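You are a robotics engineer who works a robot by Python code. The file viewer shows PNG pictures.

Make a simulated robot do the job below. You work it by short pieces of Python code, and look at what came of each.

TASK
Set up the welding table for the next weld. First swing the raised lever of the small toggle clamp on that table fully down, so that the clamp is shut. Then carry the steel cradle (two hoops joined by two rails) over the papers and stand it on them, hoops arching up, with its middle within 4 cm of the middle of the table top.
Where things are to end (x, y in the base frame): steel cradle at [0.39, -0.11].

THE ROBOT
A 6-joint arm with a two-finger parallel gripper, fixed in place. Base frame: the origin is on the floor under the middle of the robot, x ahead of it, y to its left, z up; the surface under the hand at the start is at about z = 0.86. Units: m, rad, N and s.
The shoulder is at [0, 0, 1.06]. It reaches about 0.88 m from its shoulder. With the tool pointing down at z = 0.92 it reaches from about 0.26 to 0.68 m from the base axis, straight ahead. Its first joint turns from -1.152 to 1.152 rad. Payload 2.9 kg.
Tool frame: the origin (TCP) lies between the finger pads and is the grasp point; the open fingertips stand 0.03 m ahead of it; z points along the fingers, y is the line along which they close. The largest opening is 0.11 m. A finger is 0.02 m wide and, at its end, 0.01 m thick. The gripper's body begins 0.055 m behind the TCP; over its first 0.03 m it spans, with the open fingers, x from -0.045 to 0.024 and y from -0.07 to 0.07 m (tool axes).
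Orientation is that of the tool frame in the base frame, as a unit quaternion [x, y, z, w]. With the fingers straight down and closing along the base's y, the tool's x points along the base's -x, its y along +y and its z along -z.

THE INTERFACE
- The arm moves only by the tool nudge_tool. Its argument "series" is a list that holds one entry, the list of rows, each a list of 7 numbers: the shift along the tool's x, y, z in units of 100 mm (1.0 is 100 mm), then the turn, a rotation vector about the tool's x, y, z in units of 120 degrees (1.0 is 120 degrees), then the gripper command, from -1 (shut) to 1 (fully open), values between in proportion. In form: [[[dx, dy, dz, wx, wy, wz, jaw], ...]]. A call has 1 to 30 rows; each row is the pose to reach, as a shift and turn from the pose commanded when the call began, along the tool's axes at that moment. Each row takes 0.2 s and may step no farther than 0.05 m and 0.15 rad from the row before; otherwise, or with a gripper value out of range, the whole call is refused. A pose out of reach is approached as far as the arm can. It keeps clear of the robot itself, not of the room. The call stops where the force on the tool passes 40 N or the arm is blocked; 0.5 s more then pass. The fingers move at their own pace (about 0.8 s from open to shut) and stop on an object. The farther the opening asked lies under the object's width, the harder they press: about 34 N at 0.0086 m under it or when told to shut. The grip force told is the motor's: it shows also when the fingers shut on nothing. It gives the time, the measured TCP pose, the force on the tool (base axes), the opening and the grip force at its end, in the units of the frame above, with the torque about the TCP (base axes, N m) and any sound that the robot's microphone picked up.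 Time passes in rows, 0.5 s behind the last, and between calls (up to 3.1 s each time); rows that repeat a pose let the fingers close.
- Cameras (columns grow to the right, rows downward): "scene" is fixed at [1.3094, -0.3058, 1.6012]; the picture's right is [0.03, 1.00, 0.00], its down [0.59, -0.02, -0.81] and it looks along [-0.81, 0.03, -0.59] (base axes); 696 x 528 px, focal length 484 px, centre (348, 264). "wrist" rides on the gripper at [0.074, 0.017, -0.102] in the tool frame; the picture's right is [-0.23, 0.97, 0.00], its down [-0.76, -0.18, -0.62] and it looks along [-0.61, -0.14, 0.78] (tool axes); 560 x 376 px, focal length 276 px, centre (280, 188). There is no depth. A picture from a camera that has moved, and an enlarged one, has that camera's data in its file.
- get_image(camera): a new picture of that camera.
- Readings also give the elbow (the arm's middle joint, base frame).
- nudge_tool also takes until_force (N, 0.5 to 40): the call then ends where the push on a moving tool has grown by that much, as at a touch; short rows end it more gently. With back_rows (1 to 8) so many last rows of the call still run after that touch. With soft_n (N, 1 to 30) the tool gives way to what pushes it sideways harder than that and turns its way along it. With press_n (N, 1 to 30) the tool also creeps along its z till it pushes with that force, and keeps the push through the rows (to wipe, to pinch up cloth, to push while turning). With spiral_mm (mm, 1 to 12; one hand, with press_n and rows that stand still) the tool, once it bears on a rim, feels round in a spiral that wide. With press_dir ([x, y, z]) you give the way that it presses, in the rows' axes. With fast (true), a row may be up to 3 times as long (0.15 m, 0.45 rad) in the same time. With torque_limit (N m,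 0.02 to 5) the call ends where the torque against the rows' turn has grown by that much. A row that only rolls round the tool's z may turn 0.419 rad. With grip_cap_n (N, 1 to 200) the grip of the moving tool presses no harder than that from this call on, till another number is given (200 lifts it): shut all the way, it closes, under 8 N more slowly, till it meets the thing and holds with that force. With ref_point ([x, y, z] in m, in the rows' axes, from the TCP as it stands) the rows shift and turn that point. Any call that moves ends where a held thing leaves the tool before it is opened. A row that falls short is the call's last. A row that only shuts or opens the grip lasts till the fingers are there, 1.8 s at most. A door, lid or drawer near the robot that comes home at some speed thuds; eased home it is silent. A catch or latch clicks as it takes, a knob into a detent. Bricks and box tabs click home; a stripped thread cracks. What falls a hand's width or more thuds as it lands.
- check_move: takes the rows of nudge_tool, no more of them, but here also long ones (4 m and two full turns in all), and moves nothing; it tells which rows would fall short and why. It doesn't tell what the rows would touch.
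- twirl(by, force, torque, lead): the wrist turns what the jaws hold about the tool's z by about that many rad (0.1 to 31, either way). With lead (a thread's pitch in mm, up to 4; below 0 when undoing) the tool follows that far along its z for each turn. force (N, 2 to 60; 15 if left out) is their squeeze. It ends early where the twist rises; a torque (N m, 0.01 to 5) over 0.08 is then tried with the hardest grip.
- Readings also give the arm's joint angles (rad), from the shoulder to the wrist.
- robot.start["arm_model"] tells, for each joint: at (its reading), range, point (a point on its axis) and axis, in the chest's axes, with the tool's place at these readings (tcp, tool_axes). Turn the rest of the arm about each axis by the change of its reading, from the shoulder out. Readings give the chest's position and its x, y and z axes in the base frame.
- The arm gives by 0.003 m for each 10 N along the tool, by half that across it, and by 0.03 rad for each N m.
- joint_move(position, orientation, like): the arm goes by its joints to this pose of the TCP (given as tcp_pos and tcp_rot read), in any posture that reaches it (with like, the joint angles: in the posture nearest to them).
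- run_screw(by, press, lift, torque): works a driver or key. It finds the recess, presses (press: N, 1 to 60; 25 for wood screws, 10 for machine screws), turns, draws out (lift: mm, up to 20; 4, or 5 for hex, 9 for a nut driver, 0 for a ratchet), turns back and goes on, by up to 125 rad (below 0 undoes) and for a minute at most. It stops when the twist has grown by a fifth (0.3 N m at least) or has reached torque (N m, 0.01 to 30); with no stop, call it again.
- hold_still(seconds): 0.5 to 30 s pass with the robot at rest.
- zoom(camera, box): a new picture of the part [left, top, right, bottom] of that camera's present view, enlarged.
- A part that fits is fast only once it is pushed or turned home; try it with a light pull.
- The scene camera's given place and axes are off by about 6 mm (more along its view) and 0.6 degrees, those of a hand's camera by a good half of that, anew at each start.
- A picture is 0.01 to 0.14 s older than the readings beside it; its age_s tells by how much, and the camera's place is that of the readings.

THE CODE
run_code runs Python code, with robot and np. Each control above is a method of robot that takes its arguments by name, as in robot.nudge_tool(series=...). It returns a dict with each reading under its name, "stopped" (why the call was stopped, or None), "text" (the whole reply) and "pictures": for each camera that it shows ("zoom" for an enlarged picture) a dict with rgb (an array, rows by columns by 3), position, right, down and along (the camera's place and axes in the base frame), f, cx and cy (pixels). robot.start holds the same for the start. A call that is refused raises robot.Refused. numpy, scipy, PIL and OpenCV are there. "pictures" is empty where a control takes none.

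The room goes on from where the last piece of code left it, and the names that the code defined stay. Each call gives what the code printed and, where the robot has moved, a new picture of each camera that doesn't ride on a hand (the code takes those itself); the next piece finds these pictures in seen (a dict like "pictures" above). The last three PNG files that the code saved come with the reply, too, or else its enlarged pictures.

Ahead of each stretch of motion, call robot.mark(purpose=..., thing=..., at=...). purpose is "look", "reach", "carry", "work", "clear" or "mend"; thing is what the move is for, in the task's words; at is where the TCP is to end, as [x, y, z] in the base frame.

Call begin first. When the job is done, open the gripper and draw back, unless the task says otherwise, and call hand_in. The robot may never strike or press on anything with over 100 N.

Request:
begin()

```text
The code runs in /workdir/runs/start0.
clock: 0.0
tcp_pos: [0.3609, 0.1164, 1.1344]
tcp_rot: [0.0, 1.0, 0.0, 0.001]
contact_force: [-0.1, -0.9, 0.1]
ft_torque: [0.0, 0.01, -0.02]
grip_width: 0.1098
gripper_force: 0.1
joint angles: [-0.312, 0.134, 0.0, 1.803, 0.0, 1.204, 0.312]
elbow: [0.075, 0.0228, 1.4185]
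chest position: [0.0004, 0.0009, 1.0602]
chest axes: [[1.0, 0.0, 0.0], [0.0, 1.0, 0.0], [0.0, 0.0, 1.0]]
at 0 s; pictures: scene
```

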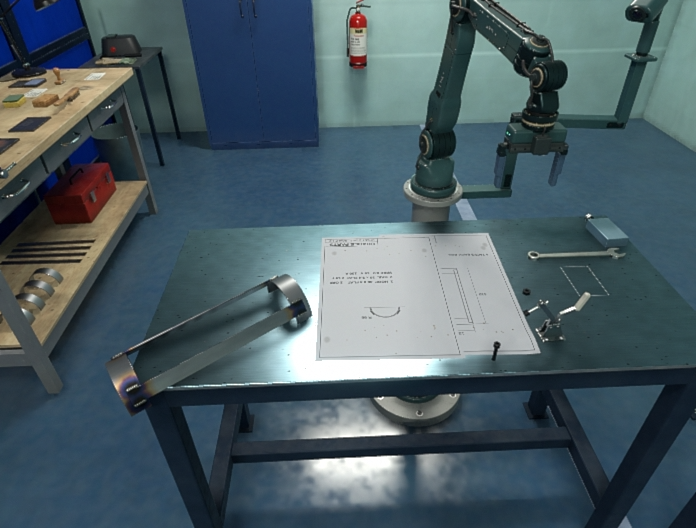

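```python
from PIL import Image
print(robot.start.keys())
print(robot.start['arm_model'])
print({k:v for k,v in robot.start['pictures']['scene'].items() if k!='rgb'})
r=robot.zoom(camera='scene',box=[500,270,616,358])
Image.fromarray(r['pictures']['zoom']['rgb']).save('z1.png'); zc=r['pictures']['zoom']
print({k:v for k,v in zc.items() if k!='rgb'}, zc['rgb'].shape)
r=robot.zoom(camera='scene',box=[90,250,330,430])
Image.fromarray(r['pictures']['zoom']['rgb']).save('z2.png'); zk=r['pictures']['zoom']
print({k:v for k,v in zk.items() if k!='rgb'}, zk['rgb'].shape)
r=robot.get_image(camera='wrist'); w0=r['pictures']['wrist']
Image.fromarray(w0['rgb']).save('w0.png')
print({k:v for k,v in w0.items() if k!='rgb'})
```

```text
dict_keys(['stopped', 'text', 'clock', 'tcp_pos', 'tcp_rot', 'contact_force', 'ft_torque', 'grip_width', 'gripper_force', 'joint angles', 'elbow', 'chest position', 'chest axes', 'pictures', 'arm_model'])
{'at': [-0.31206, 0.13439, 0.0, 1.80293, 0.0, 1.20445, 0.31206], 'range': [[-1.11701, 1.11701], [-1.46608, 2.05949], [0.0, 0.0], [0.03491, 2.56563], [-1.46608, 1.46608], [-2.00713, 2.00713], [-3.00197, 3.00197]], 'point': [[0.0, 0.0, -0.119], [0.0, 0.0, 0.0], [0.014, 0.0045, 0.1092], [0.0742, 0.0239, 0.36], [0.3083, 0.0994, 0.2968], [0.3621, 0.1168, 0.2751], [0.3621, 0.1168, 0.2091]], 'axis': [[0.0, 0.0, -1.0], [-0.307, 0.9517, 0.0], [0.0, 0.0, 0.0], [-0.307, 0.9517, 0.0], [-0.341, -0.11, -0.9336], [-0.307, 0.9517, 0.0], [0.0, 0.0, -1.0]], 'slides': [False, False, False, False, False, False, False], 'tcp': [0.3621, 0.1168, 0.0741], 'tool_axes': [[-1.0, 0.0, 0.0], [0.0, 1.0, 0.0], [0.0, 0.0, -1.0]]}
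{'position': array([ 1.3094, -0.3058,  1.6012]), 'right': array([0.0338, 0.9994, 0.    ]), 'down': array([ 0.5909, -0.02  , -0.8065]), 'along': array([-0.806 ,  0.0273, -0.5913]), 'f': 483.5, 'cx': 348.0, 'cy': 264.0, 'age_s': 0.114}
{'position': array([ 1.3094, -0.3058,  1.6012]), 'right': array([0.0338, 0.9994, 0.    ]), 'down': array([ 0.5909, -0.02  , -0.8065]), 'along': array([-0.806 ,  0.0273, -0.5913]), 'f': 2901.1, 'cx': -912.0, 'cy': -36.0, 'age_s': 0.114} (528, 696, 3)
{'position': array([ 1.3094, -0.3058,  1.6012]), 'right': array([0.0338, 0.9994, 0.    ]), 'down': array([ 0.5909, -0.02  , -0.8065]), 'along': array([-0.806 ,  0.0273, -0.5913]), 'f': 1402.2, 'cx': 748.2, 'cy': 43.6, 'age_s': 0.114} (528, 696, 3)
{'position': array([0.287 , 0.1339, 1.236 ]), 'right': array([0.2261, 0.9742, 0.0015]), 'down': array([ 0.7606, -0.1775,  0.6245]), 'along': array([ 0.6086, -0.1401, -0.781 ]), 'f': 275.9, 'cx': 280.0, 'cy': 188.0, 'age_s': 0.111}
at 0 s; pictures: z1.png, z2.png, w0.png
```

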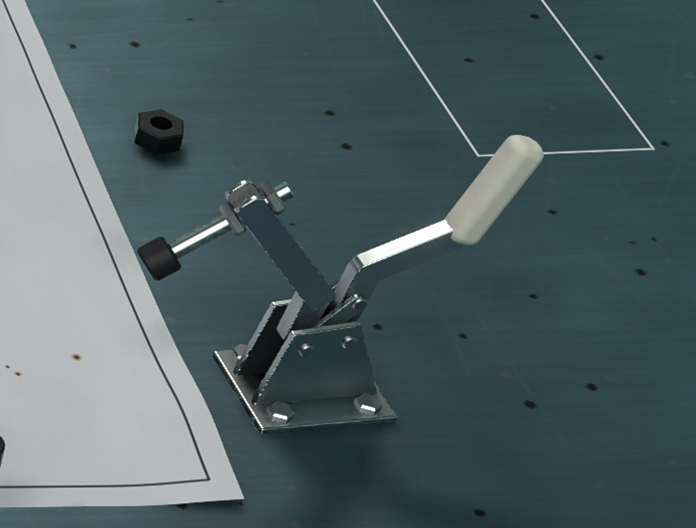

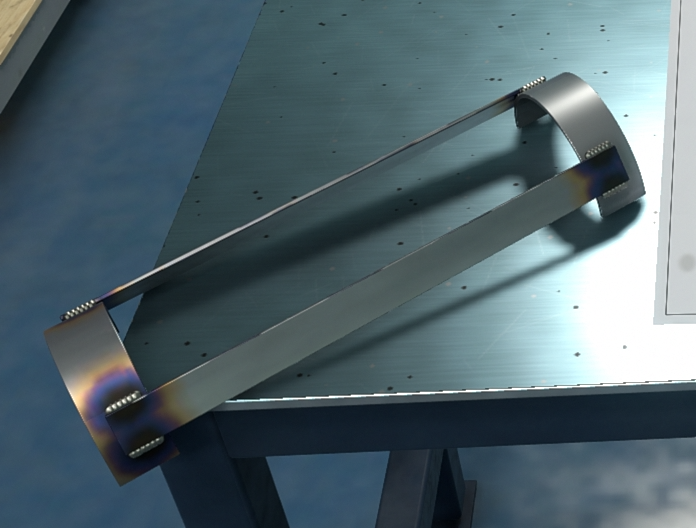

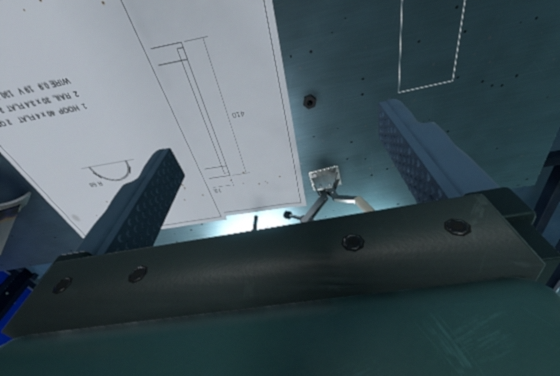

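```python
sc=robot.start['pictures']['scene']
def ray(c,u,v):
    d=np.array(c['along'])+np.array(c['right'])*(u-c['cx'])/c['f']+np.array(c['down'])*(v-c['cy'])/c['f']
    return np.array(c['position']),d/np.linalg.norm(d)
def onz(c,u,v,z):
    p,d=ray(c,u,v); return p+d*(z-p[2])/d[2]
def proj(c,P):
    q=np.array(P)-c['position']; a=q@c['along']
    return np.array([c['cx']+c['f']*(q@c['right'])/a, c['cy']+c['f']*(q@c['down'])/a])
def tri(obs):
    A=np.zeros((3,3));b=np.zeros(3)
    for c,u,v in obs:
        p,d=ray(c,u,v);M=np.eye(3)-np.outer(d,d);A+=M;b+=M@p
    X=np.linalg.solve(A,b)
    return X,[np.round(proj(c,X)-[u,v],1) for c,u,v in obs]
def zoom(cam,box,name):
    r=robot.zoom(camera=cam,box=box); z=r['pictures']['zoom']; Image.fromarray(z['rgb']).save(name); return z
np.set_printoptions(precision=4,suppress=True)
wz=zoom('wrist',[275,150,385,230],'a.png')
wz2=zoom('wrist',[0,20,280,210],'b.png')
z3=zoom('scene',[310,225,520,370],'c.png')
for n,(u,v) in dict(bl=(191,229),fl=(122,394),br=(645,214),papA=(321,238),papB=(487,233),papC=(540,353),papD=(316,361)).items():
    print(n,onz(sc,u,v,0.86))
```

```text
bl [ 0.1136 -0.7172  0.86  ]
fl [ 0.7014 -0.7141  0.86  ]
br [0.0743 0.633  0.86  ]
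papA [ 0.1736 -0.3429  0.86  ]
papB [0.1636 0.1281 0.86  ]
papC [0.6243 0.1155 0.86  ]
papD [ 0.6306 -0.348   0.86  ]
at 0 s; pictures: a.png, b.png, c.png
```

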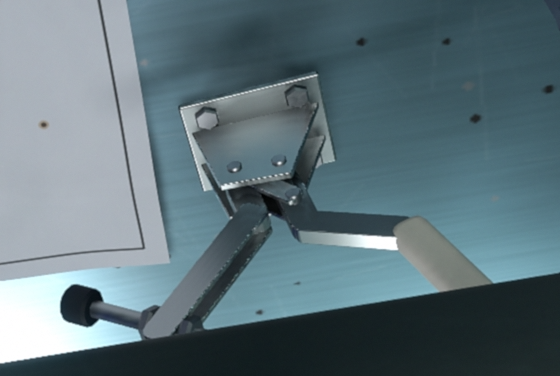

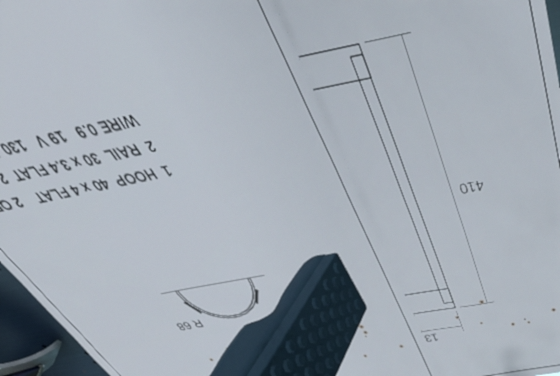

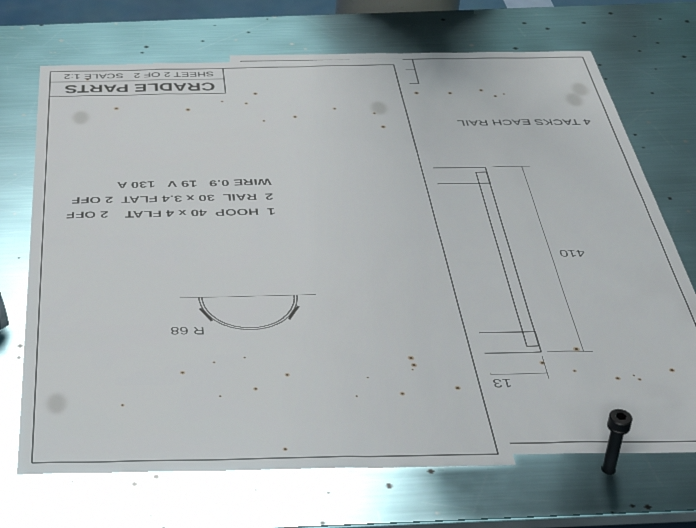

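```python
pairs=dict(base_bl=((214,352),(180,107)),base_fl=((262,429),(204,191)),base_fr=((396,416),(335,161)),
 paper=((243,500),(169,263)),paperline=((209,480),(144,248)),spot=((77,357),(44,125)),pad=((158,258),(81,305)),
 hstart=((462,232),(402,233)),bend=((358,262),(302,237)),bartip=((243,192),(165,330)))
for n,(a,b) in pairs.items():
    print(n,*tri([(zc,*a),(wz,*b)]))
za=zoom('scene',[520,285,600,345],'a.png')
zb=zoom('scene',[95,340,175,420],'b.png')
zd=zoom('scene',[250,262,330,332],'c.png')
print(za['rgb'].shape,zb['rgb'].shape,zd['rgb'].shape)
```

```text
base_bl [0.5574 0.1244 0.8651] [array([-11.7,  -0.5]), array([11. ,  2.4])]
base_fl [0.5969 0.1271 0.8656] [array([-13.2,  -0.3]), array([11.4,  2.7])]
base_fr [0.5934 0.1757 0.8664] [array([-14.1,   0.8]), array([12.5,  3.2])]
paper [0.6297 0.1086 0.8654] [array([-13.8,  -0.6]), array([11. ,  2.7])]
paperline [0.6198 0.1004 0.8652] [array([-13.2,  -0.8]), array([10.8,  2.5])]
spot [0.5555 0.0755 0.8629] [array([-10.8,  -1.4]), array([10.2,  1.9])]
pad [0.5795 0.0821 0.9322] [array([-11.1,  -0.7]), array([10.7,  2.3])]
hstart [0.5726 0.1878 0.9332] [array([-18.3,   2.5]), array([18.6,  5.4])]
bend [0.5748 0.1558 0.9231] [array([-10.8,   0.8]), array([10.6,  2.8])]
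bartip [0.5733 0.1087 0.9555] [array([-9.9,  0.1]), array([9.9, 2.5])]
(528, 696, 3) (528, 696, 3) (528, 696, 3)
at 0 s; pictures: a.png, b.png, c.png
```

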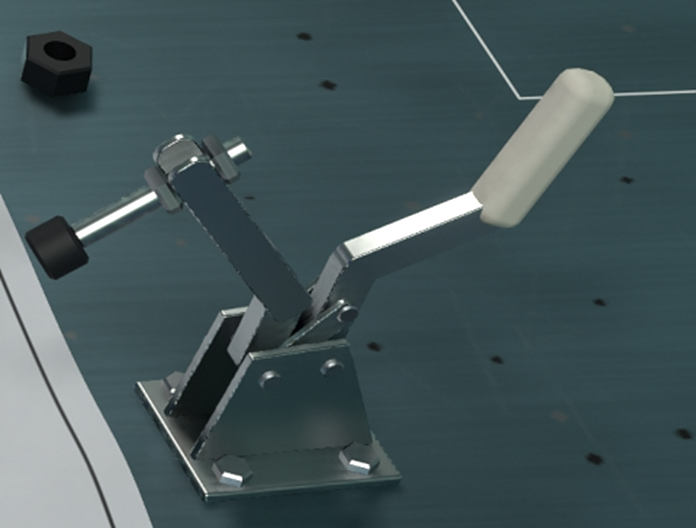

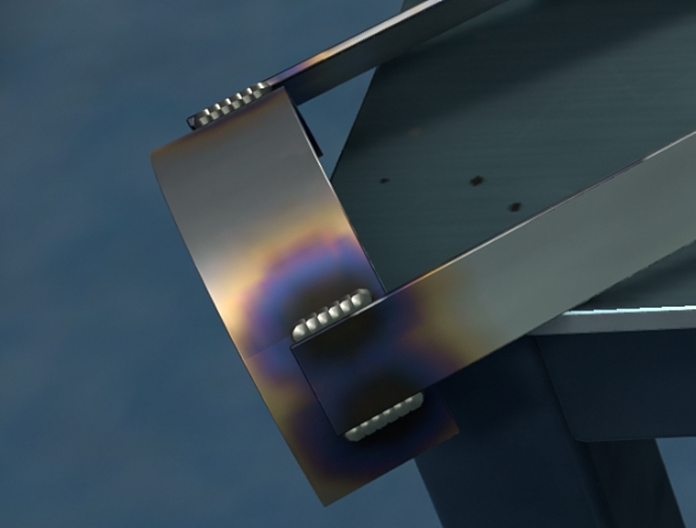

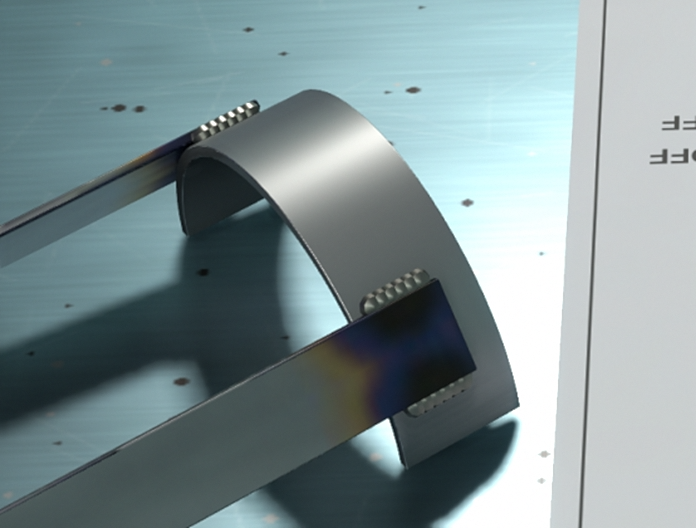

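```python
zg=zoom('scene',[472,110,588,198],'a.png')
wz3=zoom('wrist',[270,0,490,148],'b.png')
z4=zoom('scene',[490,200,696,356],'c.png')
tcp=np.array(robot.start['tcp_pos'])
for s in(-1,1):
  for dx in (-0.01,0.01):
    for dy in (0.055,0.065):
      print(s,dx,dy,proj(zg,tcp+[dx,s*dy,-0.03]),proj(w0,tcp+[dx,s*dy,-0.03]))
```

```text
-1 -0.01 0.055 [157.8181 457.5623] [177.5475 150.36  ]
-1 -0.01 0.065 [131.1027 457.9832] [160.9429 153.9002]
-1 0.01 0.055 [173.3795 482.8084] [192.759  178.7453]
-1 0.01 0.065 [146.2618 483.2422] [177.2475 181.7845]
1 -0.01 0.055 [450.7957 452.9468] [382.7083 106.6185]
1 -0.01 0.065 [477.3492 452.5285] [403.6818 102.1468]
1 0.01 0.055 [470.7552 478.0516] [382.6912 141.531 ]
1 0.01 0.065 [497.706  477.6205] [401.93   137.7615]
at 0 s; pictures: a.png, b.png, c.png
```

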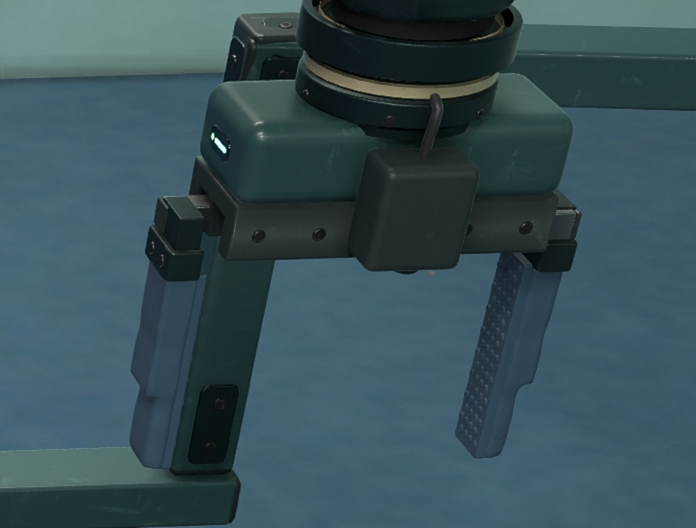

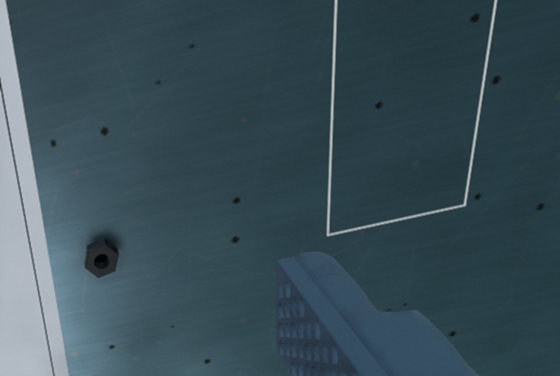

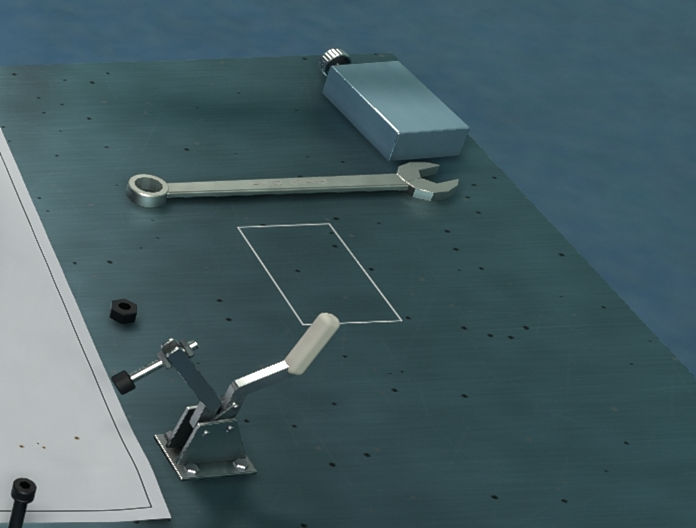

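```python
from scipy.optimize import least_squares
from scipy.spatial.transform import Rotation as Rot
R0=Rot.from_quat(robot.start['tcp_rot']).as_matrix()
for c in (w0,wz,wz2,wz3): c['Rt']=R0
CAL=np.zeros(13); CAL[12]=0.86
def cor(c,x=None):
    x=CAL if x is None else x
    d=dict(c)
    if 'Rt' in c: t=c['Rt']@x[6:9]; w=c['Rt']@x[9:12]
    else: t=x[0:3]; w=x[3:6]
    M=Rot.from_rotvec(w).as_matrix()
    d['position']=np.array(c['position'])+t
    for k in('right','down','along'): d[k]=M@np.array(c[k])
    return d
tp=[[(zc,*a),(wz3,*b)] for a,b in [((72,46),(53,143)),((135,44),(104,131)),((330,113),(237,200)),((347,146),(235,239)),((478,156),(328,235)),((654,149),(465,205)),((468,60),(379,105)),((599,57),(497,80)),((534,16),(475,18)),((665,144),(478,197))]]
tp+=[[(zc,*a),(wz,*b)] for a,b in [((243,500),(169,263)),((209,480),(144,248)),((77,357),(44,125)),((378,327),(362,42)),((463,336),(447,42)),((530,404),(476,119)),((591,387),(548,89))]]
tp+=[[(z3,*a),(wz2,*b)] for a,b in [((180,297),(161,293)),((316,294),(264,275)),((523,166),(403,34)),((582,351),(485,303)),((433,167),(299,57)),((485,353),(413,314))]]
known=[(zg,456,434,tcp+[-.01,.055,-.03]),(zg,474,458,tcp+[.01,.055,-.03]),(zg,171,467,tcp+[.01,-.055,-.03]),(wz3,277,260,tcp+[-.01,.055,-.03]),(wz2,338,254,tcp+[-.01,-.055,-.03]),(wz2,367,313,tcp+[.01,-.055,-.03])]
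free=[]
def res(x):
    r=[]
    for obs in tp:
        P=np.mean([onz(cor(c,x),u,v,x[12]) for c,u,v in obs],axis=0)
        for c,u,v in obs:
            r+=list((proj(cor(c,x),P)-[u,v])/c['f']/(0.0012 if 'Rt' in c else 0.0005))
    for obs in free:
        P,e=tri([(cor(c,x),u,v) for c,u,v in obs])
        for c,u,v in obs:
            r+=list((proj(cor(c,x),P)-[u,v])/c['f']/(0.002 if 'Rt' in c else 0.0008))
    for c,u,v,P in known: r+=list((proj(cor(c,x),P)-[u,v])/c['f']/(0.01 if 'Rt' in c else 0.0015))
    r+=list(x[0:3]/0.005)+list(x[3:6]/0.007)+list(x[6:9]/0.003)+list(x[9:12]/0.004)+[(x[12]-0.86)/0.005]
    return np.array(r)
s=least_squares(res,CAL,x_scale=0.003); CAL=s.x; print(CAL, s.cost); print(np.round(s.fun,1))
print(np.sqrt(np.diag(np.linalg.inv(s.jac.T@s.jac))))
```

```text
[-0.0017 -0.0005 -0.0048 -0.0111  0.0023 -0.0068 -0.0028  0.0026 -0.0012
 -0.      0.0079 -0.0035  0.8575] 26.104892983142083
[ 0.2 -0.2 -0.3  0.8 -0.2 -0.1  0.2  0.5  0.  -0.2 -0.2  0.8 -0.5 -0.2
  0.5  0.5  0.  -0.  -0.2  0.4 -0.3  0.1  0.4  0.   0.1  0.1 -0.2  0.2
  0.2  0.3  0.  -0.4  0.1  0.2  0.2 -0.4 -0.1  0.   0.1  0.1  0.1  2.6
  0.4 -2.1  0.1  2.5  0.3 -2.1  0.2 -0.4 -0.3  0.6  0.1 -0.5 -0.5  0.9
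 -0.1 -0.4 -0.2  0.6 -0.  -0.3 -0.2  0.5 -0.4 -0.6 -0.   0.8  0.9 -0.8
 -0.   1.3  0.   0.  -0.   0.2  0.1  0.4 -0.3 -0.8 -0.7  0.3  0.6 -0.3
  0.   0.4 -0.4 -0.8 -0.3 -0.5  0.4  0.7 -0.5 -0.2  0.1 -0.   1.1 -0.1
 -0.9  0.7  0.2 -0.3  0.6 -0.6 -0.3 -0.1 -1.  -1.6  0.3 -1.  -0.9  0.9
 -0.4 -0.   2.  -0.9 -0.5]
[0.0041 0.0033 0.0026 0.0013 0.0017 0.0028 0.0009 0.0008 0.001  0.0017
 0.0026 0.0029 0.0015]
at 0 s; pictures: none, as the robot has not moved
```

```python
def T(*obs): return tri([(cor(c),u,v) for c,u,v in obs])
for n,(a,b) in pairs.items(): print(n,*T((zc,*a),(wz,*b)))
zt=CAL[12]
print('base corners wrist',[onz(cor(wz),u,v,zt+0.003) for u,v in [(180,108),(318,74),(335,161),(204,191)]])
print('base corners scene',[onz(cor(za),u,v,zt+0.003) for u,v in [(137,383),(206,494),(400,476)]])
print('table',[onz(cor(zk),u,v,zt) for u,v in [(265,0),(125,338),(225,402),(690,382)]],[onz(cor(z4),u,v,zt) for u,v in [(0,66),(392,53),(696,378)]])
wa=zoom('wrist',[298,158,374,218],'a.png')
zz=zoom('scene',[532,308,570,344],'b.png')
print(wa['rgb'].shape,zz['rgb'].shape)
```

```text
base_bl [0.5591 0.1241 0.8588] [array([0.2, 0.2]), array([-0.3, -0. ])]
base_fl [0.5986 0.1268 0.8594] [array([0. , 0.2]), array([-0.,  0.])]
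base_fr [0.5951 0.1757 0.8597] [array([-0.1,  0.2]), array([0.1, 0.1])]
paper [0.6314 0.1081 0.8593] [array([0. , 0.2]), array([-0.1,  0. ])]
paperline [0.6216 0.0999 0.8593] [array([0.2, 0.2]), array([-0.2,  0. ])]
spot [0.5573 0.0749 0.8571] [array([0.2, 0.2]), array([-0.2,  0. ])]
pad [0.5821 0.0816 0.927 ] [array([0.6, 0.2]), array([-0.6, -0.1])]
hstart [0.5748 0.1881 0.9271] [array([-4.6,  0.8]), array([4.6, 1.4])]
bend [0.5771 0.1558 0.9172] [array([2.3, 0. ]), array([-2.3, -0.5])]
bartip [0.5761 0.1085 0.9502] [array([2.2, 0.2]), array([-2.3, -0.5])]
base corners wrist [array([0.5584, 0.1241, 0.8605]), array([0.5548, 0.1732, 0.8605]), array([0.5944, 0.1756, 0.8605]), array([0.5977, 0.1268, 0.8605])]
base corners scene [array([0.5609, 0.1232, 0.8605]), array([0.5995, 0.1262, 0.8605]), array([0.596 , 0.1751, 0.8605])]
table [array([ 0.2018, -0.7239,  0.8575]), array([ 0.6206, -0.7223,  0.8575]), array([ 0.681 , -0.6374,  0.8575]), array([ 0.6795, -0.3281,  0.8575])] [array([0.0973, 0.1535, 0.8575]), array([0.0957, 0.5013, 0.8575]), array([0.5228, 0.5029, 0.8575])]
(376, 560, 3) (528, 696, 3)
at 0 s; pictures: a.png, b.png
```

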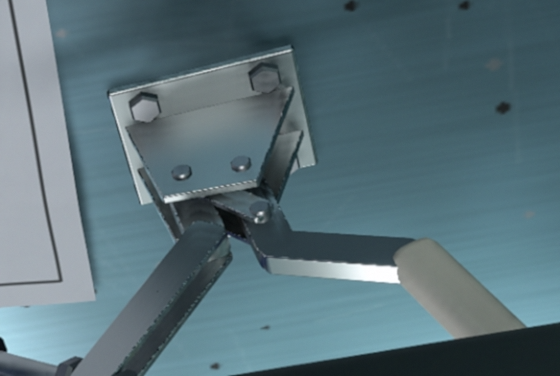

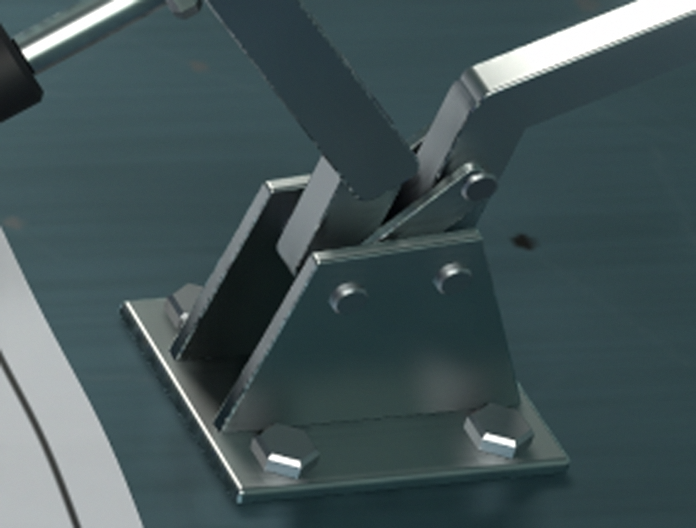

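```python
C0=np.array([0.5766,0.150,0.0]); uu=np.array([-0.072,0.9974,0]); nn=np.array([0.9974,0.072,0])
def onp(c,u,v,off=0):
    p,d=ray(cor(c),u,v); t=(off-(p-C0)@nn)/(d@nn); P=p+t*d; return np.array([(P-C0)@uu,P[2]])
def cl(P): return np.array([(P-C0)@nn,(P-C0)@uu,P[2]])
print('plate foot scene',cl(onz(cor(zz),222,431,zt+.003)),cl(onz(cor(zz),520,404,zt+.003)),cl(onz(cor(zz),176,359,zt+.003)))
print('plate foot wrist',cl(onz(cor(wa),127,128,zt+.003)),cl(onz(cor(wa),291,87,zt+.003)))
for off in (0.008,0.010,0.012):
  print(off,'piv1',onp(zz,349,298,off),onp(wa,181,172,-off),'piv2',onp(zz,453,278,off),onp(wa,241,163,-off),'link',onp(zz,481,186,off),onp(wa,260,211,-off))
print('handle tip',onp(za,588,88),'tip edge',onp(za,595,72),'start',onp(za,497,208), 'wrist start',onp(wa,412,255),'wrist end',onp(wa,492,333))
print('handle edges',onp(za,474,187),onp(za,558,77),onp(za,521,218),onp(za,612,102))
print('lever top',onp(za,352,261,.003),onp(za,482,207,.003),onp(za,345,243,-.003),onp(za,474,191,-.003),'wr',onp(wa,268,258,-.003),onp(wa,395,266,-.003))
print('lever bot',onp(za,376,279,.003),onp(za,490,229,.003),'wr',onp(wa,292,231,-.003),onp(wa,412,239,-.003))
print('bar',onp(za,180,160),onp(za,280,300),'pad',onp(za,57,247),onp(za,245,148))
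```

```text
plate foot scene [ 0.0094 -0.0229  0.8605] [0.0095 0.0222 0.8605] [-0.0055 -0.0231  0.8605]
plate foot wrist [-0.0141 -0.0321  0.8605] [-0.0145  0.012   0.8605]
0.008 piv1 [-0.0088  0.8839] [-0.0204  0.8765] piv2 [0.0062 0.8861] [-0.0049  0.8785] link [0.0058 0.9039] [-0.0028  0.8988]
0.01 piv1 [-0.0102  0.886 ] [-0.0202  0.879 ] piv2 [0.0047 0.8881] [-0.0048  0.881 ] link [0.0043 0.906 ] [-0.0027  0.9011]
0.012 piv1 [-0.0117  0.8881] [-0.0201  0.8815] piv2 [0.0032 0.8902] [-0.0048  0.8835] link [0.0028 0.908 ] [-0.0027  0.9034]
handle tip [0.0529 0.9623] tip edge [0.0532 0.9671] start [0.0407 0.9265] wrist start [0.0297 0.9176] wrist end [0.0411 0.9482]
handle edges [0.0329 0.934 ] [0.0444 0.9665] [0.0479 0.9226] [0.0603 0.9573]
lever top [0.0059 0.9162] [0.0345 0.9301] [0.007  0.9165] [0.0356 0.9298] wr [-0.0035  0.9108] [0.0249 0.9233]
lever bot [0.0136 0.9096] [0.0385 0.9228] wr [0.0036 0.903 ] [0.0305 0.9154]
bar [-0.0434  0.9506] [-0.0072  0.9024] pad [-0.0679  0.9263] [-0.0281  0.9527]
at 0 s; pictures: none, as the robot has not moved
```

```python
wa['Rt']=R0
print('plate foot wrist',cl(onz(cor(wa),127,128,zt+.003)),cl(onz(cor(wa),291,87,zt+.003)))
for off in (0.008,0.010):
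  print(off,'piv1',onp(zz,349,298,off),onp(wa,181,172,-off),'piv2',onp(zz,453,278,off),onp(wa,241,163,-off),'link',onp(zz,481,186,off),onp(wa,260,211,-off))
print('wrist start',onp(wa,412,255),'wrist end',onp(wa,492,333),'top',onp(wa,268,258,-.003),onp(wa,395,266,-.003))
# cradle
print('feet',[onz(cor(zd),u,v,zt) for u,v in [(519,405),(406,468),(186,235)]])
# local: a along length (+ toward near hoop), b across (+ toward scene camera), h up
def cm(p):
    R=Rot.from_euler('ZYX',p[3:6]).as_matrix(); return lambda a,b,h: p[:3]+R@np.array([a,-b,h])
def cpts(p):
    f=cm(p); L,Ro,th,h0,e=p[6:11]; w=0.04; t=0.0034
    def rail(a,side,up,out): # up:+1 top edge; out 0 inner /1 outer
        r=Ro+t*out; return f(a,side*(r*np.sin(th)-up*0.015*np.cos(th)),r*np.cos(th)+up*0.015*np.sin(th)-h0)
    fb=np.sqrt(Ro**2-h0**2)
    return f,rail,[(zd,519,405,f(L/2,fb,0)),(zd,406,468,f(L/2-w,fb,0)),(zd,184,233,f(L/2-w,-fb,0)),
      (zb,326,506,f(-L/2,fb,0)),(zb,459,431,f(-L/2+w,fb,0)),(zb,322,155,f(-L/2+w,-fb+0.004,0)),
      (zd,438,281,rail(L/2-e,1,1,1)),(zd,475,369,rail(L/2-e,1,-1,1)),(zb,291,349,rail(-L/2+e,1,1,1)),(zb,337,435,rail(-L/2+e,1,-1,1)),
      (zd,257,99,rail(L/2-e,-1,1,1)),(zb,187,120,rail(-L/2+e,-1,1,1))]
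def cres(p):
    r=[]
    for c,u,v,P in cpts(p)[2]: r+=list((proj(cor(c),P)-[u,v])/2)
    f=cm(p); fb=np.sqrt(p[7]**2-p[9]**2)
    r+=[(f(p[6]/2-0.04,fb,0)[2]-zt)/0.002,(f(p[6]/2-0.04,-fb,0)[2]-zt)/0.002,(p[6]-0.41)/0.002]
    return np.array(r)
p0=np.array([0.56,-0.54,0.85,np.radians(125),0,0,0.41,0.068,np.radians(55),0,0.013])
s=least_squares(cres,p0,x_scale=0.01); PC=s.x; print(PC,np.degrees(PC[[3,4,5,8]]),np.round(s.fun,1))
f,rail,_=cpts(PC)
for a in(-.16,0,.16): print(a,rail(a,1,1,.5),rail(a,1,-1,.5),rail(a,-1,1,.5),rail(a,-1,-1,.5))
```

```text
plate foot wrist [-0.0077 -0.0225  0.8605] [-0.0081  0.0221  0.8605]
0.008 piv1 [-0.0088  0.8839] [-0.0104  0.8849] piv2 [0.0062 0.8861] [0.0049 0.887 ] link [0.0058 0.9039] [0.0068 0.9071]
0.01 piv1 [-0.0102  0.886 ] [-0.0103  0.8875] piv2 [0.0047 0.8881] [0.0049 0.8895] link [0.0043 0.906 ] [0.0068 0.9095]
wrist start [0.0388 0.9257] wrist end [0.0497 0.9561] top [0.006 0.919] [0.034  0.9314]
feet [array([ 0.4902, -0.3613,  0.8575]), array([ 0.5159, -0.394 ,  0.8575]), array([ 0.4044, -0.4687,  0.8575])]
[ 0.5518 -0.5692  0.8446  2.1642 -0.0776  0.0145  0.4119  0.0672  1.0289
 -0.      0.0123] [124.0016  -4.4485   0.8323  58.9526] [-0.2  0.3 -0.3  0.3 -0.4 -0.8 -1.2  0.   0.3 -0.3  0.9  0.6 -0.2 -1.
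  0.8  0.7 -0.4 -1.   0.9  1.  -0.1  0.3 -0.2 -0.2 -0.5  0.5  0.9]
-0.16 [ 0.6862 -0.6754  0.8798] [ 0.6976 -0.6653  0.8539] [ 0.6012 -0.7329  0.8812] [ 0.5869 -0.7401  0.8558]
0 [ 0.597  -0.5431  0.8922] [ 0.6084 -0.533   0.8663] [ 0.512  -0.6006  0.8936] [ 0.4977 -0.6078  0.8683]
0.16 [ 0.5078 -0.4109  0.9046] [ 0.5192 -0.4008  0.8787] [ 0.4228 -0.4684  0.9061] [ 0.4085 -0.4756  0.8807]
at 0 s; pictures: none, as the robot has not moved
```

```python
am=robot.start['arm_model']; q0=np.array(am['at']); rng=np.array(am['range']); chest=np.array([0,0,1.06])
def fk(q,pts=False):
    R=np.eye(3);t=np.zeros(3);P=[]
    for i in range(7):
        ax=np.array(am['axis'][i]);p=np.array(am['point'][i]);P.append(R@p+t+chest)
        if not ax.any(): continue
        Ri=Rot.from_rotvec(ax/np.linalg.norm(ax)*(q[i]-q0[i])).as_matrix()
        t=t+R@(p-Ri@p);R=R@Ri
    out=(R@np.array(am['tcp'])+t+chest,R@np.array(am['tool_axes']).T)
    return out+(P,) if pts else out
idx=[0,1,3,4,5,6]
def ik(P,R,seed):
    def r(x):
        q=np.zeros(7);q[idx]=x;p,M=fk(q);return np.r_[p-P,0.3*Rot.from_matrix(M@R.T).as_rotvec()]
    s=least_squares(r,np.clip(np.array(seed)[idx],rng[idx,0]+1e-4,rng[idx,1]-1e-4),bounds=(rng[idx,0],rng[idx,1]))
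    q=np.zeros(7);q[idx]=s.x;return q,np.linalg.norm(s.fun)
def grasp(p,side,beta,a0,flip,short=0.001):
    f,rail,_=cpts(p); B=rail(a0,side,-1,.5); w=(rail(a0,side,1,.5)-B)/0.03; a=(rail(a0+1,side,-1,.5)-B)
    z=-(np.sin(beta)*a+np.cos(beta)*w); x=np.cos(beta)*a-np.sin(beta)*w
    tip=B+short*w-0.01*x
    if flip: x=-x
    return tip-0.03*z,np.c_[x,np.cross(z,x),z]
for side in(1,-1):
  for be in (33,36,39,42):
    for flip,sd in((0,0),(1,2.5),(1,-2.5)):
        P,R=grasp(PC,side,np.radians(be),0.008,flip); q,e=ik(P,R,[0.8,1.3,0,0.6,0,0.5,sd])
        pe=PC.copy();pe[:6]=[0.389,-0.11,zt+0.001,np.radians(130),0,0]
        P2,R2=grasp(pe,side,np.radians(be),0.008,flip); q2,e2=ik(P2,R2,q)
        print(side,be,flip,np.round(q[idx],2),round(e,4),'|',np.round(q2[idx],2),round(e2,4))
```

```text
1 33 0 [ 0.86  1.49  0.22 -0.52  0.75  0.78] 0.0033 | [ 0.12  0.54  2.47  0.07 -0.64  0.94] 0.0
1 33 1 [0.64 1.48 0.03 0.52 1.17 3.  ] 0.1758 | [0.   1.41 0.03 1.47 1.45 2.74] 0.2991
1 33 1 [ 0.86  1.49  0.22 -0.52  0.75 -2.36] 0.0033 | [ 0.12  0.54  2.47  0.07 -0.64 -2.2 ] 0.0
1 36 0 [ 0.85  1.37  0.5  -0.41  0.57  0.67] 0.0 | [ 0.06  0.56  2.49  0.18 -0.7   1.05] 0.0
1 36 1 [0.63 1.48 0.03 0.54 1.14 3.  ] 0.1767 | [-0.05  1.42  0.03  1.47  1.35  2.84] 0.3048
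1 36 1 [ 0.85  1.37  0.5  -0.41  0.57 -2.47] 0.0 | [ 0.06  0.56  2.49  0.18 -0.7  -2.09] 0.0
1 39 0 [ 0.84  1.3   0.66 -0.35  0.44  0.62] 0.0 | [-0.    0.59  2.5   0.31 -0.74  1.19] 0.0
1 39 1 [0.63 1.48 0.03 0.55 1.1  3.  ] 0.178 | [-0.11  1.44  0.03  1.47  1.23  2.94] 0.3094
1 39 1 [ 0.84  1.3   0.66 -0.35  0.44 -2.52] 0.0 | [-0.    0.59  2.5   0.31 -0.74 -1.95] 0.0
1 42 0 [ 0.83  1.26  0.77 -0.3   0.33  0.59] 0.0 | [-0.07  0.62  2.51  0.46 -0.77  1.35] 0.0
1 42 1 [0.62 1.49 0.03 0.56 1.06 3.  ] 0.1799 | [-0.14  1.45  0.03  1.47  1.15  3.  ] 0.313
1 42 1 [ 0.83  1.26  0.77 -0.3   0.33 -2.55] 0.0 | [-0.07  0.62  2.51  0.46 -0.77 -1.8 ] 0.0
-1 33 0 [ 0.66  1.47  0.28  0.84  0.73 -0.67] 0.0264 | [-0.16  0.65  2.29  0.79  0.24  0.68] 0.0
-1 33 1 [0.66 1.47 0.28 0.84 0.73 2.47] 0.0264 | [-0.04  0.69  1.77  1.04  0.71  3.  ] 0.1588
-1 33 1 [ 0.63  1.13  1.16  0.59  0.22 -3.  ] 0.145 | [-0.16  0.65  2.29  0.79  0.24 -2.46] 0.0
-1 36 0 [ 0.66  1.48  0.27  0.82  0.7  -0.66] 0.0162 | [-0.18  0.66  2.32  0.82  0.19  0.72] 0.0
-1 36 1 [0.66 1.48 0.27 0.82 0.7  2.48] 0.0162 | [-0.04  0.66  1.82  1.01  0.65  3.  ] 0.1664
-1 36 1 [ 0.62  1.13  1.19  0.61  0.15 -3.  ] 0.139 | [-0.18  0.66  2.32  0.82  0.19 -2.42] 0.0
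-1 39 0 [ 0.66  1.49  0.26  0.8   0.66 -0.65] 0.0061 | [-0.21  0.68  2.35  0.85  0.13  0.77] 0.0
-1 39 1 [0.66 1.49 0.26 0.8  0.66 2.49] 0.0061 | [-0.    0.59  1.92  0.91  0.55  3.  ] 0.1738
-1 39 1 [ 0.62  1.13  1.21  0.63  0.09 -3.  ] 0.133 | [-0.21  0.68  2.35  0.85  0.13 -2.37] 0.0
-1 42 0 [ 0.66  1.4   0.48  0.72  0.54 -0.53] 0.0 | [-0.23  0.7   2.38  0.88  0.09  0.82] 0.0
-1 42 1 [0.66 1.4  0.48 0.72 0.54 2.61] 0.0 | [ 0.37  0.37  2.45  0.37 -0.17  3.  ] 0.176
-1 42 1 [ 0.61  1.14  1.24  0.64  0.02 -3.  ] 0.127 | [-0.23  0.7   2.38  0.88  0.09 -2.32] 0.0
at 0 s; pictures: none, as the robot has not moved
```

```python
zh=zoom('scene',[480,70,596,158],'a.png')
print(proj(cor(zh),w0['position']))
zi=zoom('scene',[470,325,530,371],'b.png')
print(onz(cor(z3),609,470,zt))
print([onz(cor(z3),u,v,zt) for u,v in [(40,66),(18,473),(515,465),(230,56),(591,51)]])
```

```text
[321.8824 265.4189]
[0.6419 0.0086 0.8575]
[array([ 0.1679, -0.3408,  0.8575]), array([ 0.626 , -0.3532,  0.8575]), array([ 0.635 , -0.0477,  0.8575]), array([ 0.1616, -0.1792,  0.8575]), array([0.1716, 0.1279, 0.8575])]
at 0 s; pictures: a.png, b.png
```

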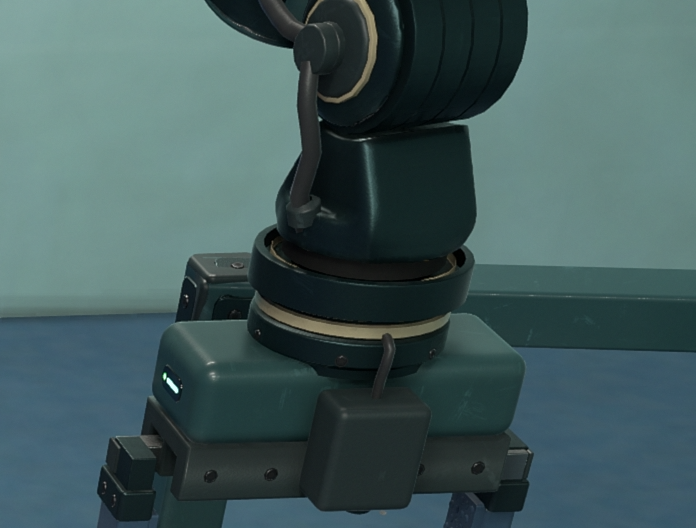

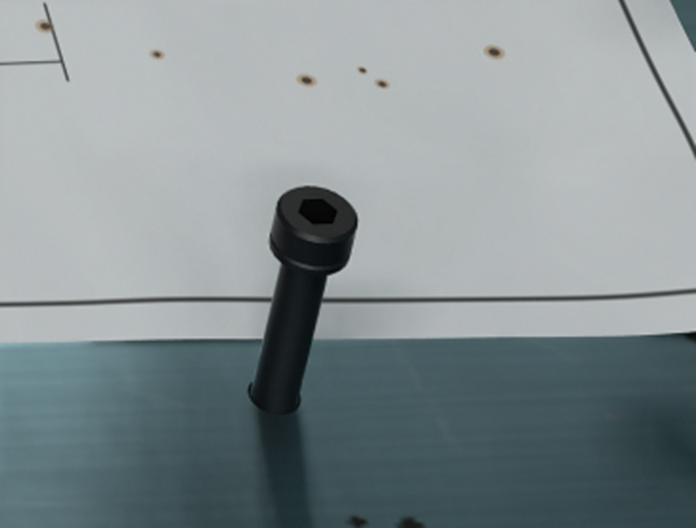

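```python
from scipy.spatial.transform import Slerp
CMD=[np.array(robot.start['tcp_pos']),R0.copy()]; LAST=robot.start
def jaw(w): return float(np.clip(w/0.11*2-1,-1,1))
def mkrows(poses):
    p,R=CMD
    return [[float(x) for x in np.r_[R.T@(P-p)/0.1,Rot.from_matrix(R.T@M).as_rotvec()/np.radians(120),jaw(w)]] for P,M,w in poses]
def show(r): print(r['text'])
def run(poses,**kw):
    global LAST
    r=robot.nudge_tool(series=[mkrows(poses)],**kw); LAST=r
    if r['stopped']: CMD[:]=[np.array(r['tcp_pos']),Rot.from_quat(r['tcp_rot']).as_matrix()]
    else: CMD[:]=[np.array(poses[-1][0]),np.array(poses[-1][1])]
    show(r); return r
def ease(n,k=0.25):
    t=np.linspace(0,1,2001); v=np.minimum(1,np.minimum(t,1-t)/k); v=0.5-0.5*np.cos(np.pi*v); s=np.cumsum(v); s/=s[-1]
    return np.interp(np.arange(1,n+1)/n,t,s)
def slerp(A,B,s): return A@Rot.from_rotvec(Rot.from_matrix(A.T@B).as_rotvec()*s).as_matrix()
def bez(pts,s):
    pts=[np.array(p,float) for p in pts]
    while len(pts)>1: pts=[a+(b-a)*s for a,b in zip(pts,pts[1:])]
    return pts[0]
def wpic(name,box=None):
    c=robot.get_image(camera='wrist')['pictures']['wrist'] if box is None else robot.zoom(camera='wrist',box=box)['pictures']['zoom']
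    c['Rt']=Rot.from_quat(LAST['tcp_rot']).as_matrix(); Image.fromarray(c['rgb']).save(name); return c
uu/=np.linalg.norm(uu); nn/=np.linalg.norm(nn)
Rc=np.c_[-uu,-nn,[0,0,-1]]
def lev(th,e1=0.072):
    th=np.radians(th); s=0.005+e1*np.cos(th)+0.012*np.sin(th); z=0.888+e1*np.sin(th)-0.012*np.cos(th)
    return C0+uu*(s-0.0095)+[0,0,z+0.03]
Pp=lev(79); print(Pp)
p=CMD[0].copy()
poses=[(bez([p,Pp+[-0.04,-0.015,0.07],Pp],s),slerp(R0,Rc,s),0.11*max(0,1-2.0*s)) for s in ease(15)]
print(robot.check_move(series=[mkrows(poses)])['text'])
robot.mark(purpose='reach',thing='lever of the toggle clamp',at=[float(x) for x in Pp])
r=run(poses)
w1=wpic('a.png'); zc1=zoom('scene',[500,250,632,350],'b.png')
```

```text
[0.5751 0.171  0.9864]
every row is in reach
clock: 3.3
tcp_pos: [0.5765, 0.1718, 0.9856]
tcp_rot: [0.733, -0.68, 0.0, 0.002]
contact_force: [0.1, 0.1, 0.2]
ft_torque: [0.0, -0.02, -0.03]
grip_width: 0.0
gripper_force: 26.1
joint angles: [-0.291, 0.873, 0.0, 1.07, 0.003, 1.203, -1.358]
elbow: [0.2875, 0.0864, 1.2737]
joints allow a turn about the tool's z of: [4.363, -1.571]
chest position: [0.0004, 0.0009, 1.0602]
chest axes: [[1.0, 0.0, 0.0], [0.0, 1.0, 0.0], [0.0, 0.0, 1.0]]
at 3 s; pictures: scene, a.png, b.png
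```

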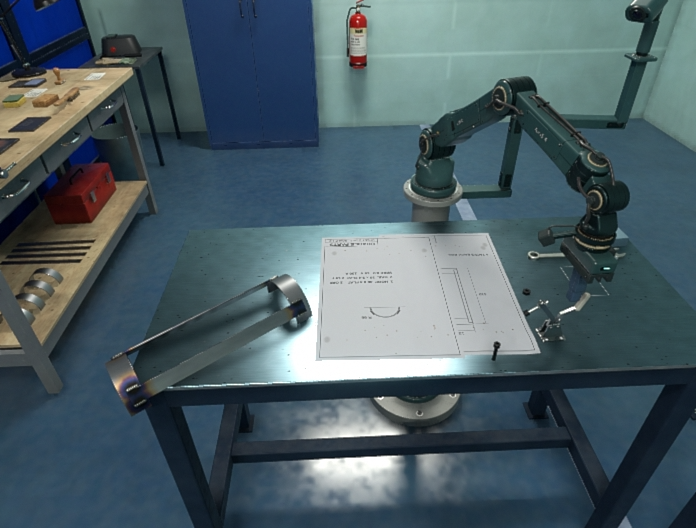

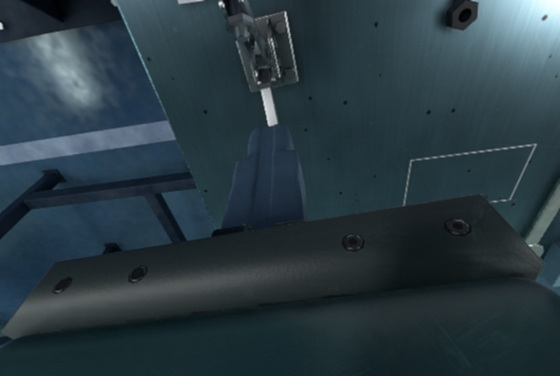

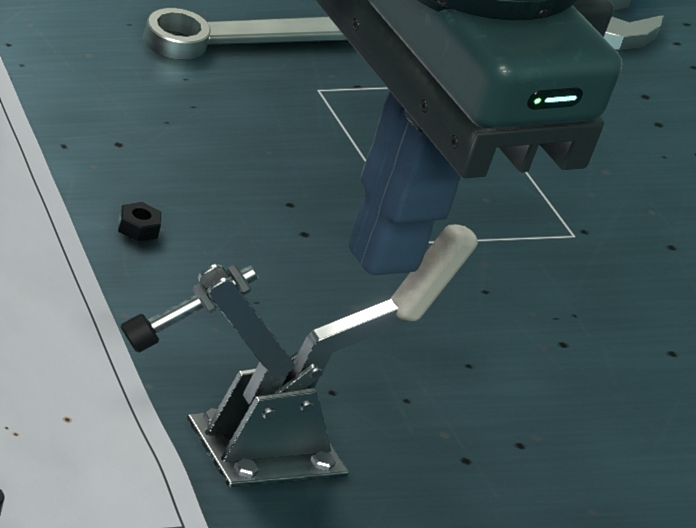

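```python
from PIL import ImageDraw
def overlay(c,pts,name,lines=()):
    im=Image.fromarray(c['rgb']);d=ImageDraw.Draw(im)
    for P in pts:
        u,v=proj(cor(c),P); d.ellipse([u-2,v-2,u+2,v+2],outline=(255,0,0))
    for L in lines: d.line([tuple(proj(cor(c),P)) for P in L],fill=(255,255,0))
    im.save(name)
w1z=wpic('a.png',[160,0,384,150])
cp=lambda s,z,o=0: C0+uu*s+nn*o+[0,0,z]
t1=np.array(LAST['tcp_pos']);R1=Rot.from_quat(LAST['tcp_rot']).as_matrix()
pts=[cp(0.0065,0.917,.003),cp(0.0065,0.917,-.003),cp(.035,.93,.003),cp(.035,.93,-.003)]+[cp(a*.0246,zt+.003,b*.0197) for a in(-1,1) for b in (-1,1)]+[t1+R1@[0.01,0,0.03]]
overlay(w1z,pts,'a.png'); overlay(zc1,pts,'b.png')
zcam=zoom('scene',[520,205,636,293],'c.png')
```

```text
at 3 s; pictures: a.png, b.png, c.png
```

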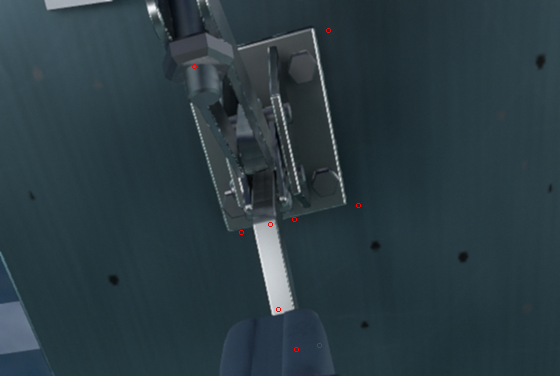

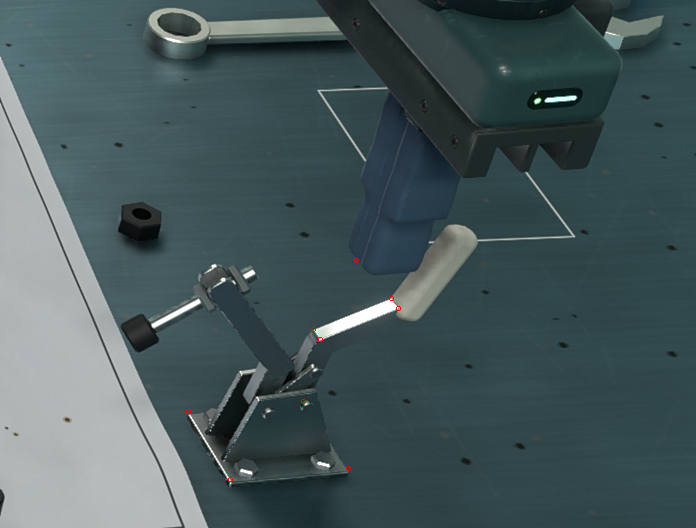

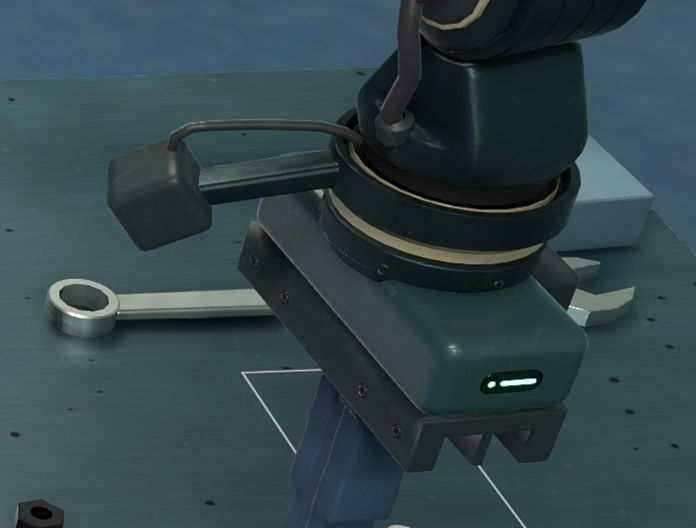

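```python
print(w1['position'],w1z['position'],t1+R1@[0.074,0.017,-0.102], w0['position']-(tcp+R0@[0.074,0.017,-0.102]))
w1y=wpic('a.png',[330,0,560,190]); print(w1y['rgb'].shape)
for k,obs in enumerate(tp[:17]):
    P=onz(cor(obs[0][0]),obs[0][1],obs[0][2],zt); print(k,proj(cor(w1z),P).round(),proj(cor(w1y),P).round())
```

```text
[0.5661 0.0986 1.0881] [0.5661 0.0986 1.0881] [0.5654 0.097  1.0879] [ 0.0003  0.0005 -0.0003]
(376, 560, 3)
0 [1012.  -67.] [569. -53.]
1 [968.  47.] [535.  37.]
2 [740. 278.] [354. 220.]
3 [680. 283.] [307. 224.]
4 [634. 402.] [271. 318.]
5 [614. 531.] [254. 420.]
6 [779. 428.] [385. 339.]
7 [745. 525.] [358. 416.]
8 [821. 494.] [418. 391.]
9 [618. 539.] [258. 427.]
10 [70. 12.] [-176.   10.]
11 [ 94. -30.] [-157.  -24.]
12 [ 305. -212.] [  10. -167.]
13 [383. 246.] [ 72. 195.]
14 [373. 326.] [ 63. 258.]
15 [282. 360.] [ -9. 285.]
16 [310. 413.] [ 14. 327.]
at 3 s; pictures: a.png
```

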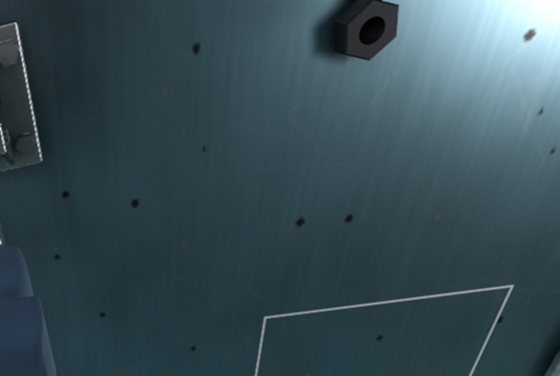

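```python
for k,uv in {1:(530,35),2:(349,218),3:(300,222),4:(265,318),6:(379,338),13:(66,194),14:(57,257)}.items(): tp[k].append((w1y,*uv))
tp.append([(zc,534,296),(w1y,102,315)])
pap=[tp[10],tp[11]]; tp=[o for i,o in enumerate(tp) if i not in(10,11)]
free+=pap+[[(za,137,383),(wz,180,108),(w1z,314,29)],[(wz,318,74),(w1z,346,203)],[(za,400,476),(wz,335,161),(w1z,229,231)]]
s=least_squares(res,CAL,x_scale=0.003); CAL=s.x; zt=CAL[12]; print(CAL, s.cost); print(np.round(s.fun,1))
print(np.sqrt(np.diag(np.linalg.inv(s.jac.T@s.jac))))
for o in free[2:]: print(cl(T(*o)[0]))
print('bend',cl(T((za,349,252),(w1z,265,221),(wa,270,266))[0]))
print('hstart',cl(T((za,478,199),(wa,397,275))[0]), cl(onz(cor(w1z),284,311,0.927)))
```

```text
[ 0.0002 -0.001  -0.0016 -0.0114  0.0001 -0.0072 -0.0025  0.0033 -0.0007
  0.0009  0.0012 -0.0029  0.8576] 14.930368733927986
[ 0.2 -0.2 -0.4  1.  -0.2 -0.3  0.2  0.4 -0.9 -0.1 -0.2 -0.3 -0.4  0.8
 -0.3  0.6 -0.5 -0.   0.4  0.7  0.8  0.1  0.4 -0.1  0.3  0.  -0.2 -1.
 -0.4  0.1  0.5 -0.   0.3 -0.   0.4  0.3  0.4 -0.8 -0.   0.2  0.2 -0.1
 -0.2  0.1  0.3 -0.  -0.2  0.   0.2  0.1  0.2  0.2 -0.2 -0.1  0.2 -0.1
 -0.6  0.2 -0.3  0.6  0.1  0.2 -0.2  0.1  0.2  0.2  0.4  0.4 -0.2 -0.2
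 -0.   0.1 -0.   0.1  0.6 -0.5  0.   0.9 -0.2  0.3  0.  -0.2  0.4  0.3
 -0.6 -0.4 -0.8  0.8  0.7 -0.9  0.4  0.3 -0.7 -0.4 -0.6 -0.   0.5  0.1
  0.1  0.4  0.7  0.   0.1  0.1 -0.1 -0.   0.2  0.1 -0.2 -0.   0.2  0.
 -0.  -0.1 -0.1 -0.4 -0.2 -0.  -0.   0.3  0.2 -0.   0.  -0.1 -0.1 -0.3
 -1.1 -0.5 -0.6 -0.4  0.6 -0.4 -1.2  0.4 -0.2 -0.5  0.2 -0.9  0.  -0.2
 -0.3 -1.6  0.  -1.  -0.8  1.1 -0.2  0.2  0.3 -0.7 -0.5]
[0.0028 0.0026 0.002  0.0012 0.0016 0.0026 0.0007 0.0007 0.0008 0.0015
 0.0018 0.0025 0.001 ]
[-0.0163 -0.0247  0.8597]
[-0.0163  0.0247  0.8596]
[0.0232 0.0243 0.8604]
bend [0.0036 0.0059 0.918 ]
hstart [0.0033 0.0343 0.9313] [0.0035 0.0259 0.927 ]
at 3 s; pictures: none, as the robot has not moved
```

```python
C0=C0+nn*0.0033
ths=np.linspace(75,-4,21)
poses=[(lev(t),Rc,0) for t in ths]
print(robot.check_move(series=[mkrows(poses)])['text'])
robot.mark(purpose='work',thing='lever of the toggle clamp',at=[float(x) for x in poses[-1][0]])
r=run(poses,until_force=20)
print(cl(np.array(r['tcp_pos'])))
w2=wpic('a.png'); zc2=zoom('scene',[500,275,616,363],'b.png')
```

```text
every row is in reach
clock: 7.8
tcp_pos: [0.5744, 0.2199, 0.908]
tcp_rot: [0.733, -0.681, 0.0, 0.001]
contact_force: [-6.0, 2.8, 15.3]
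ft_torque: [0.01, 0.12, -0.04]
grip_width: 0.0
gripper_force: 26.8
joint angles: [-0.363, 1.011, 0.0, 1.051, -0.002, 1.082, -1.281]
elbow: [0.3044, 0.1162, 1.2314]
joints allow a turn about the tool's z of: [4.189, -1.745]
chest position: [0.0001, 0.0009, 1.0602]
chest axes: [[1.0, 0.0, 0.0003], [0.0, 1.0, 0.0], [-0.0003, 0.0, 1.0]]
[-0.0005  0.0699  0.908 ]
at 8 s; pictures: scene, a.png, b.png
```

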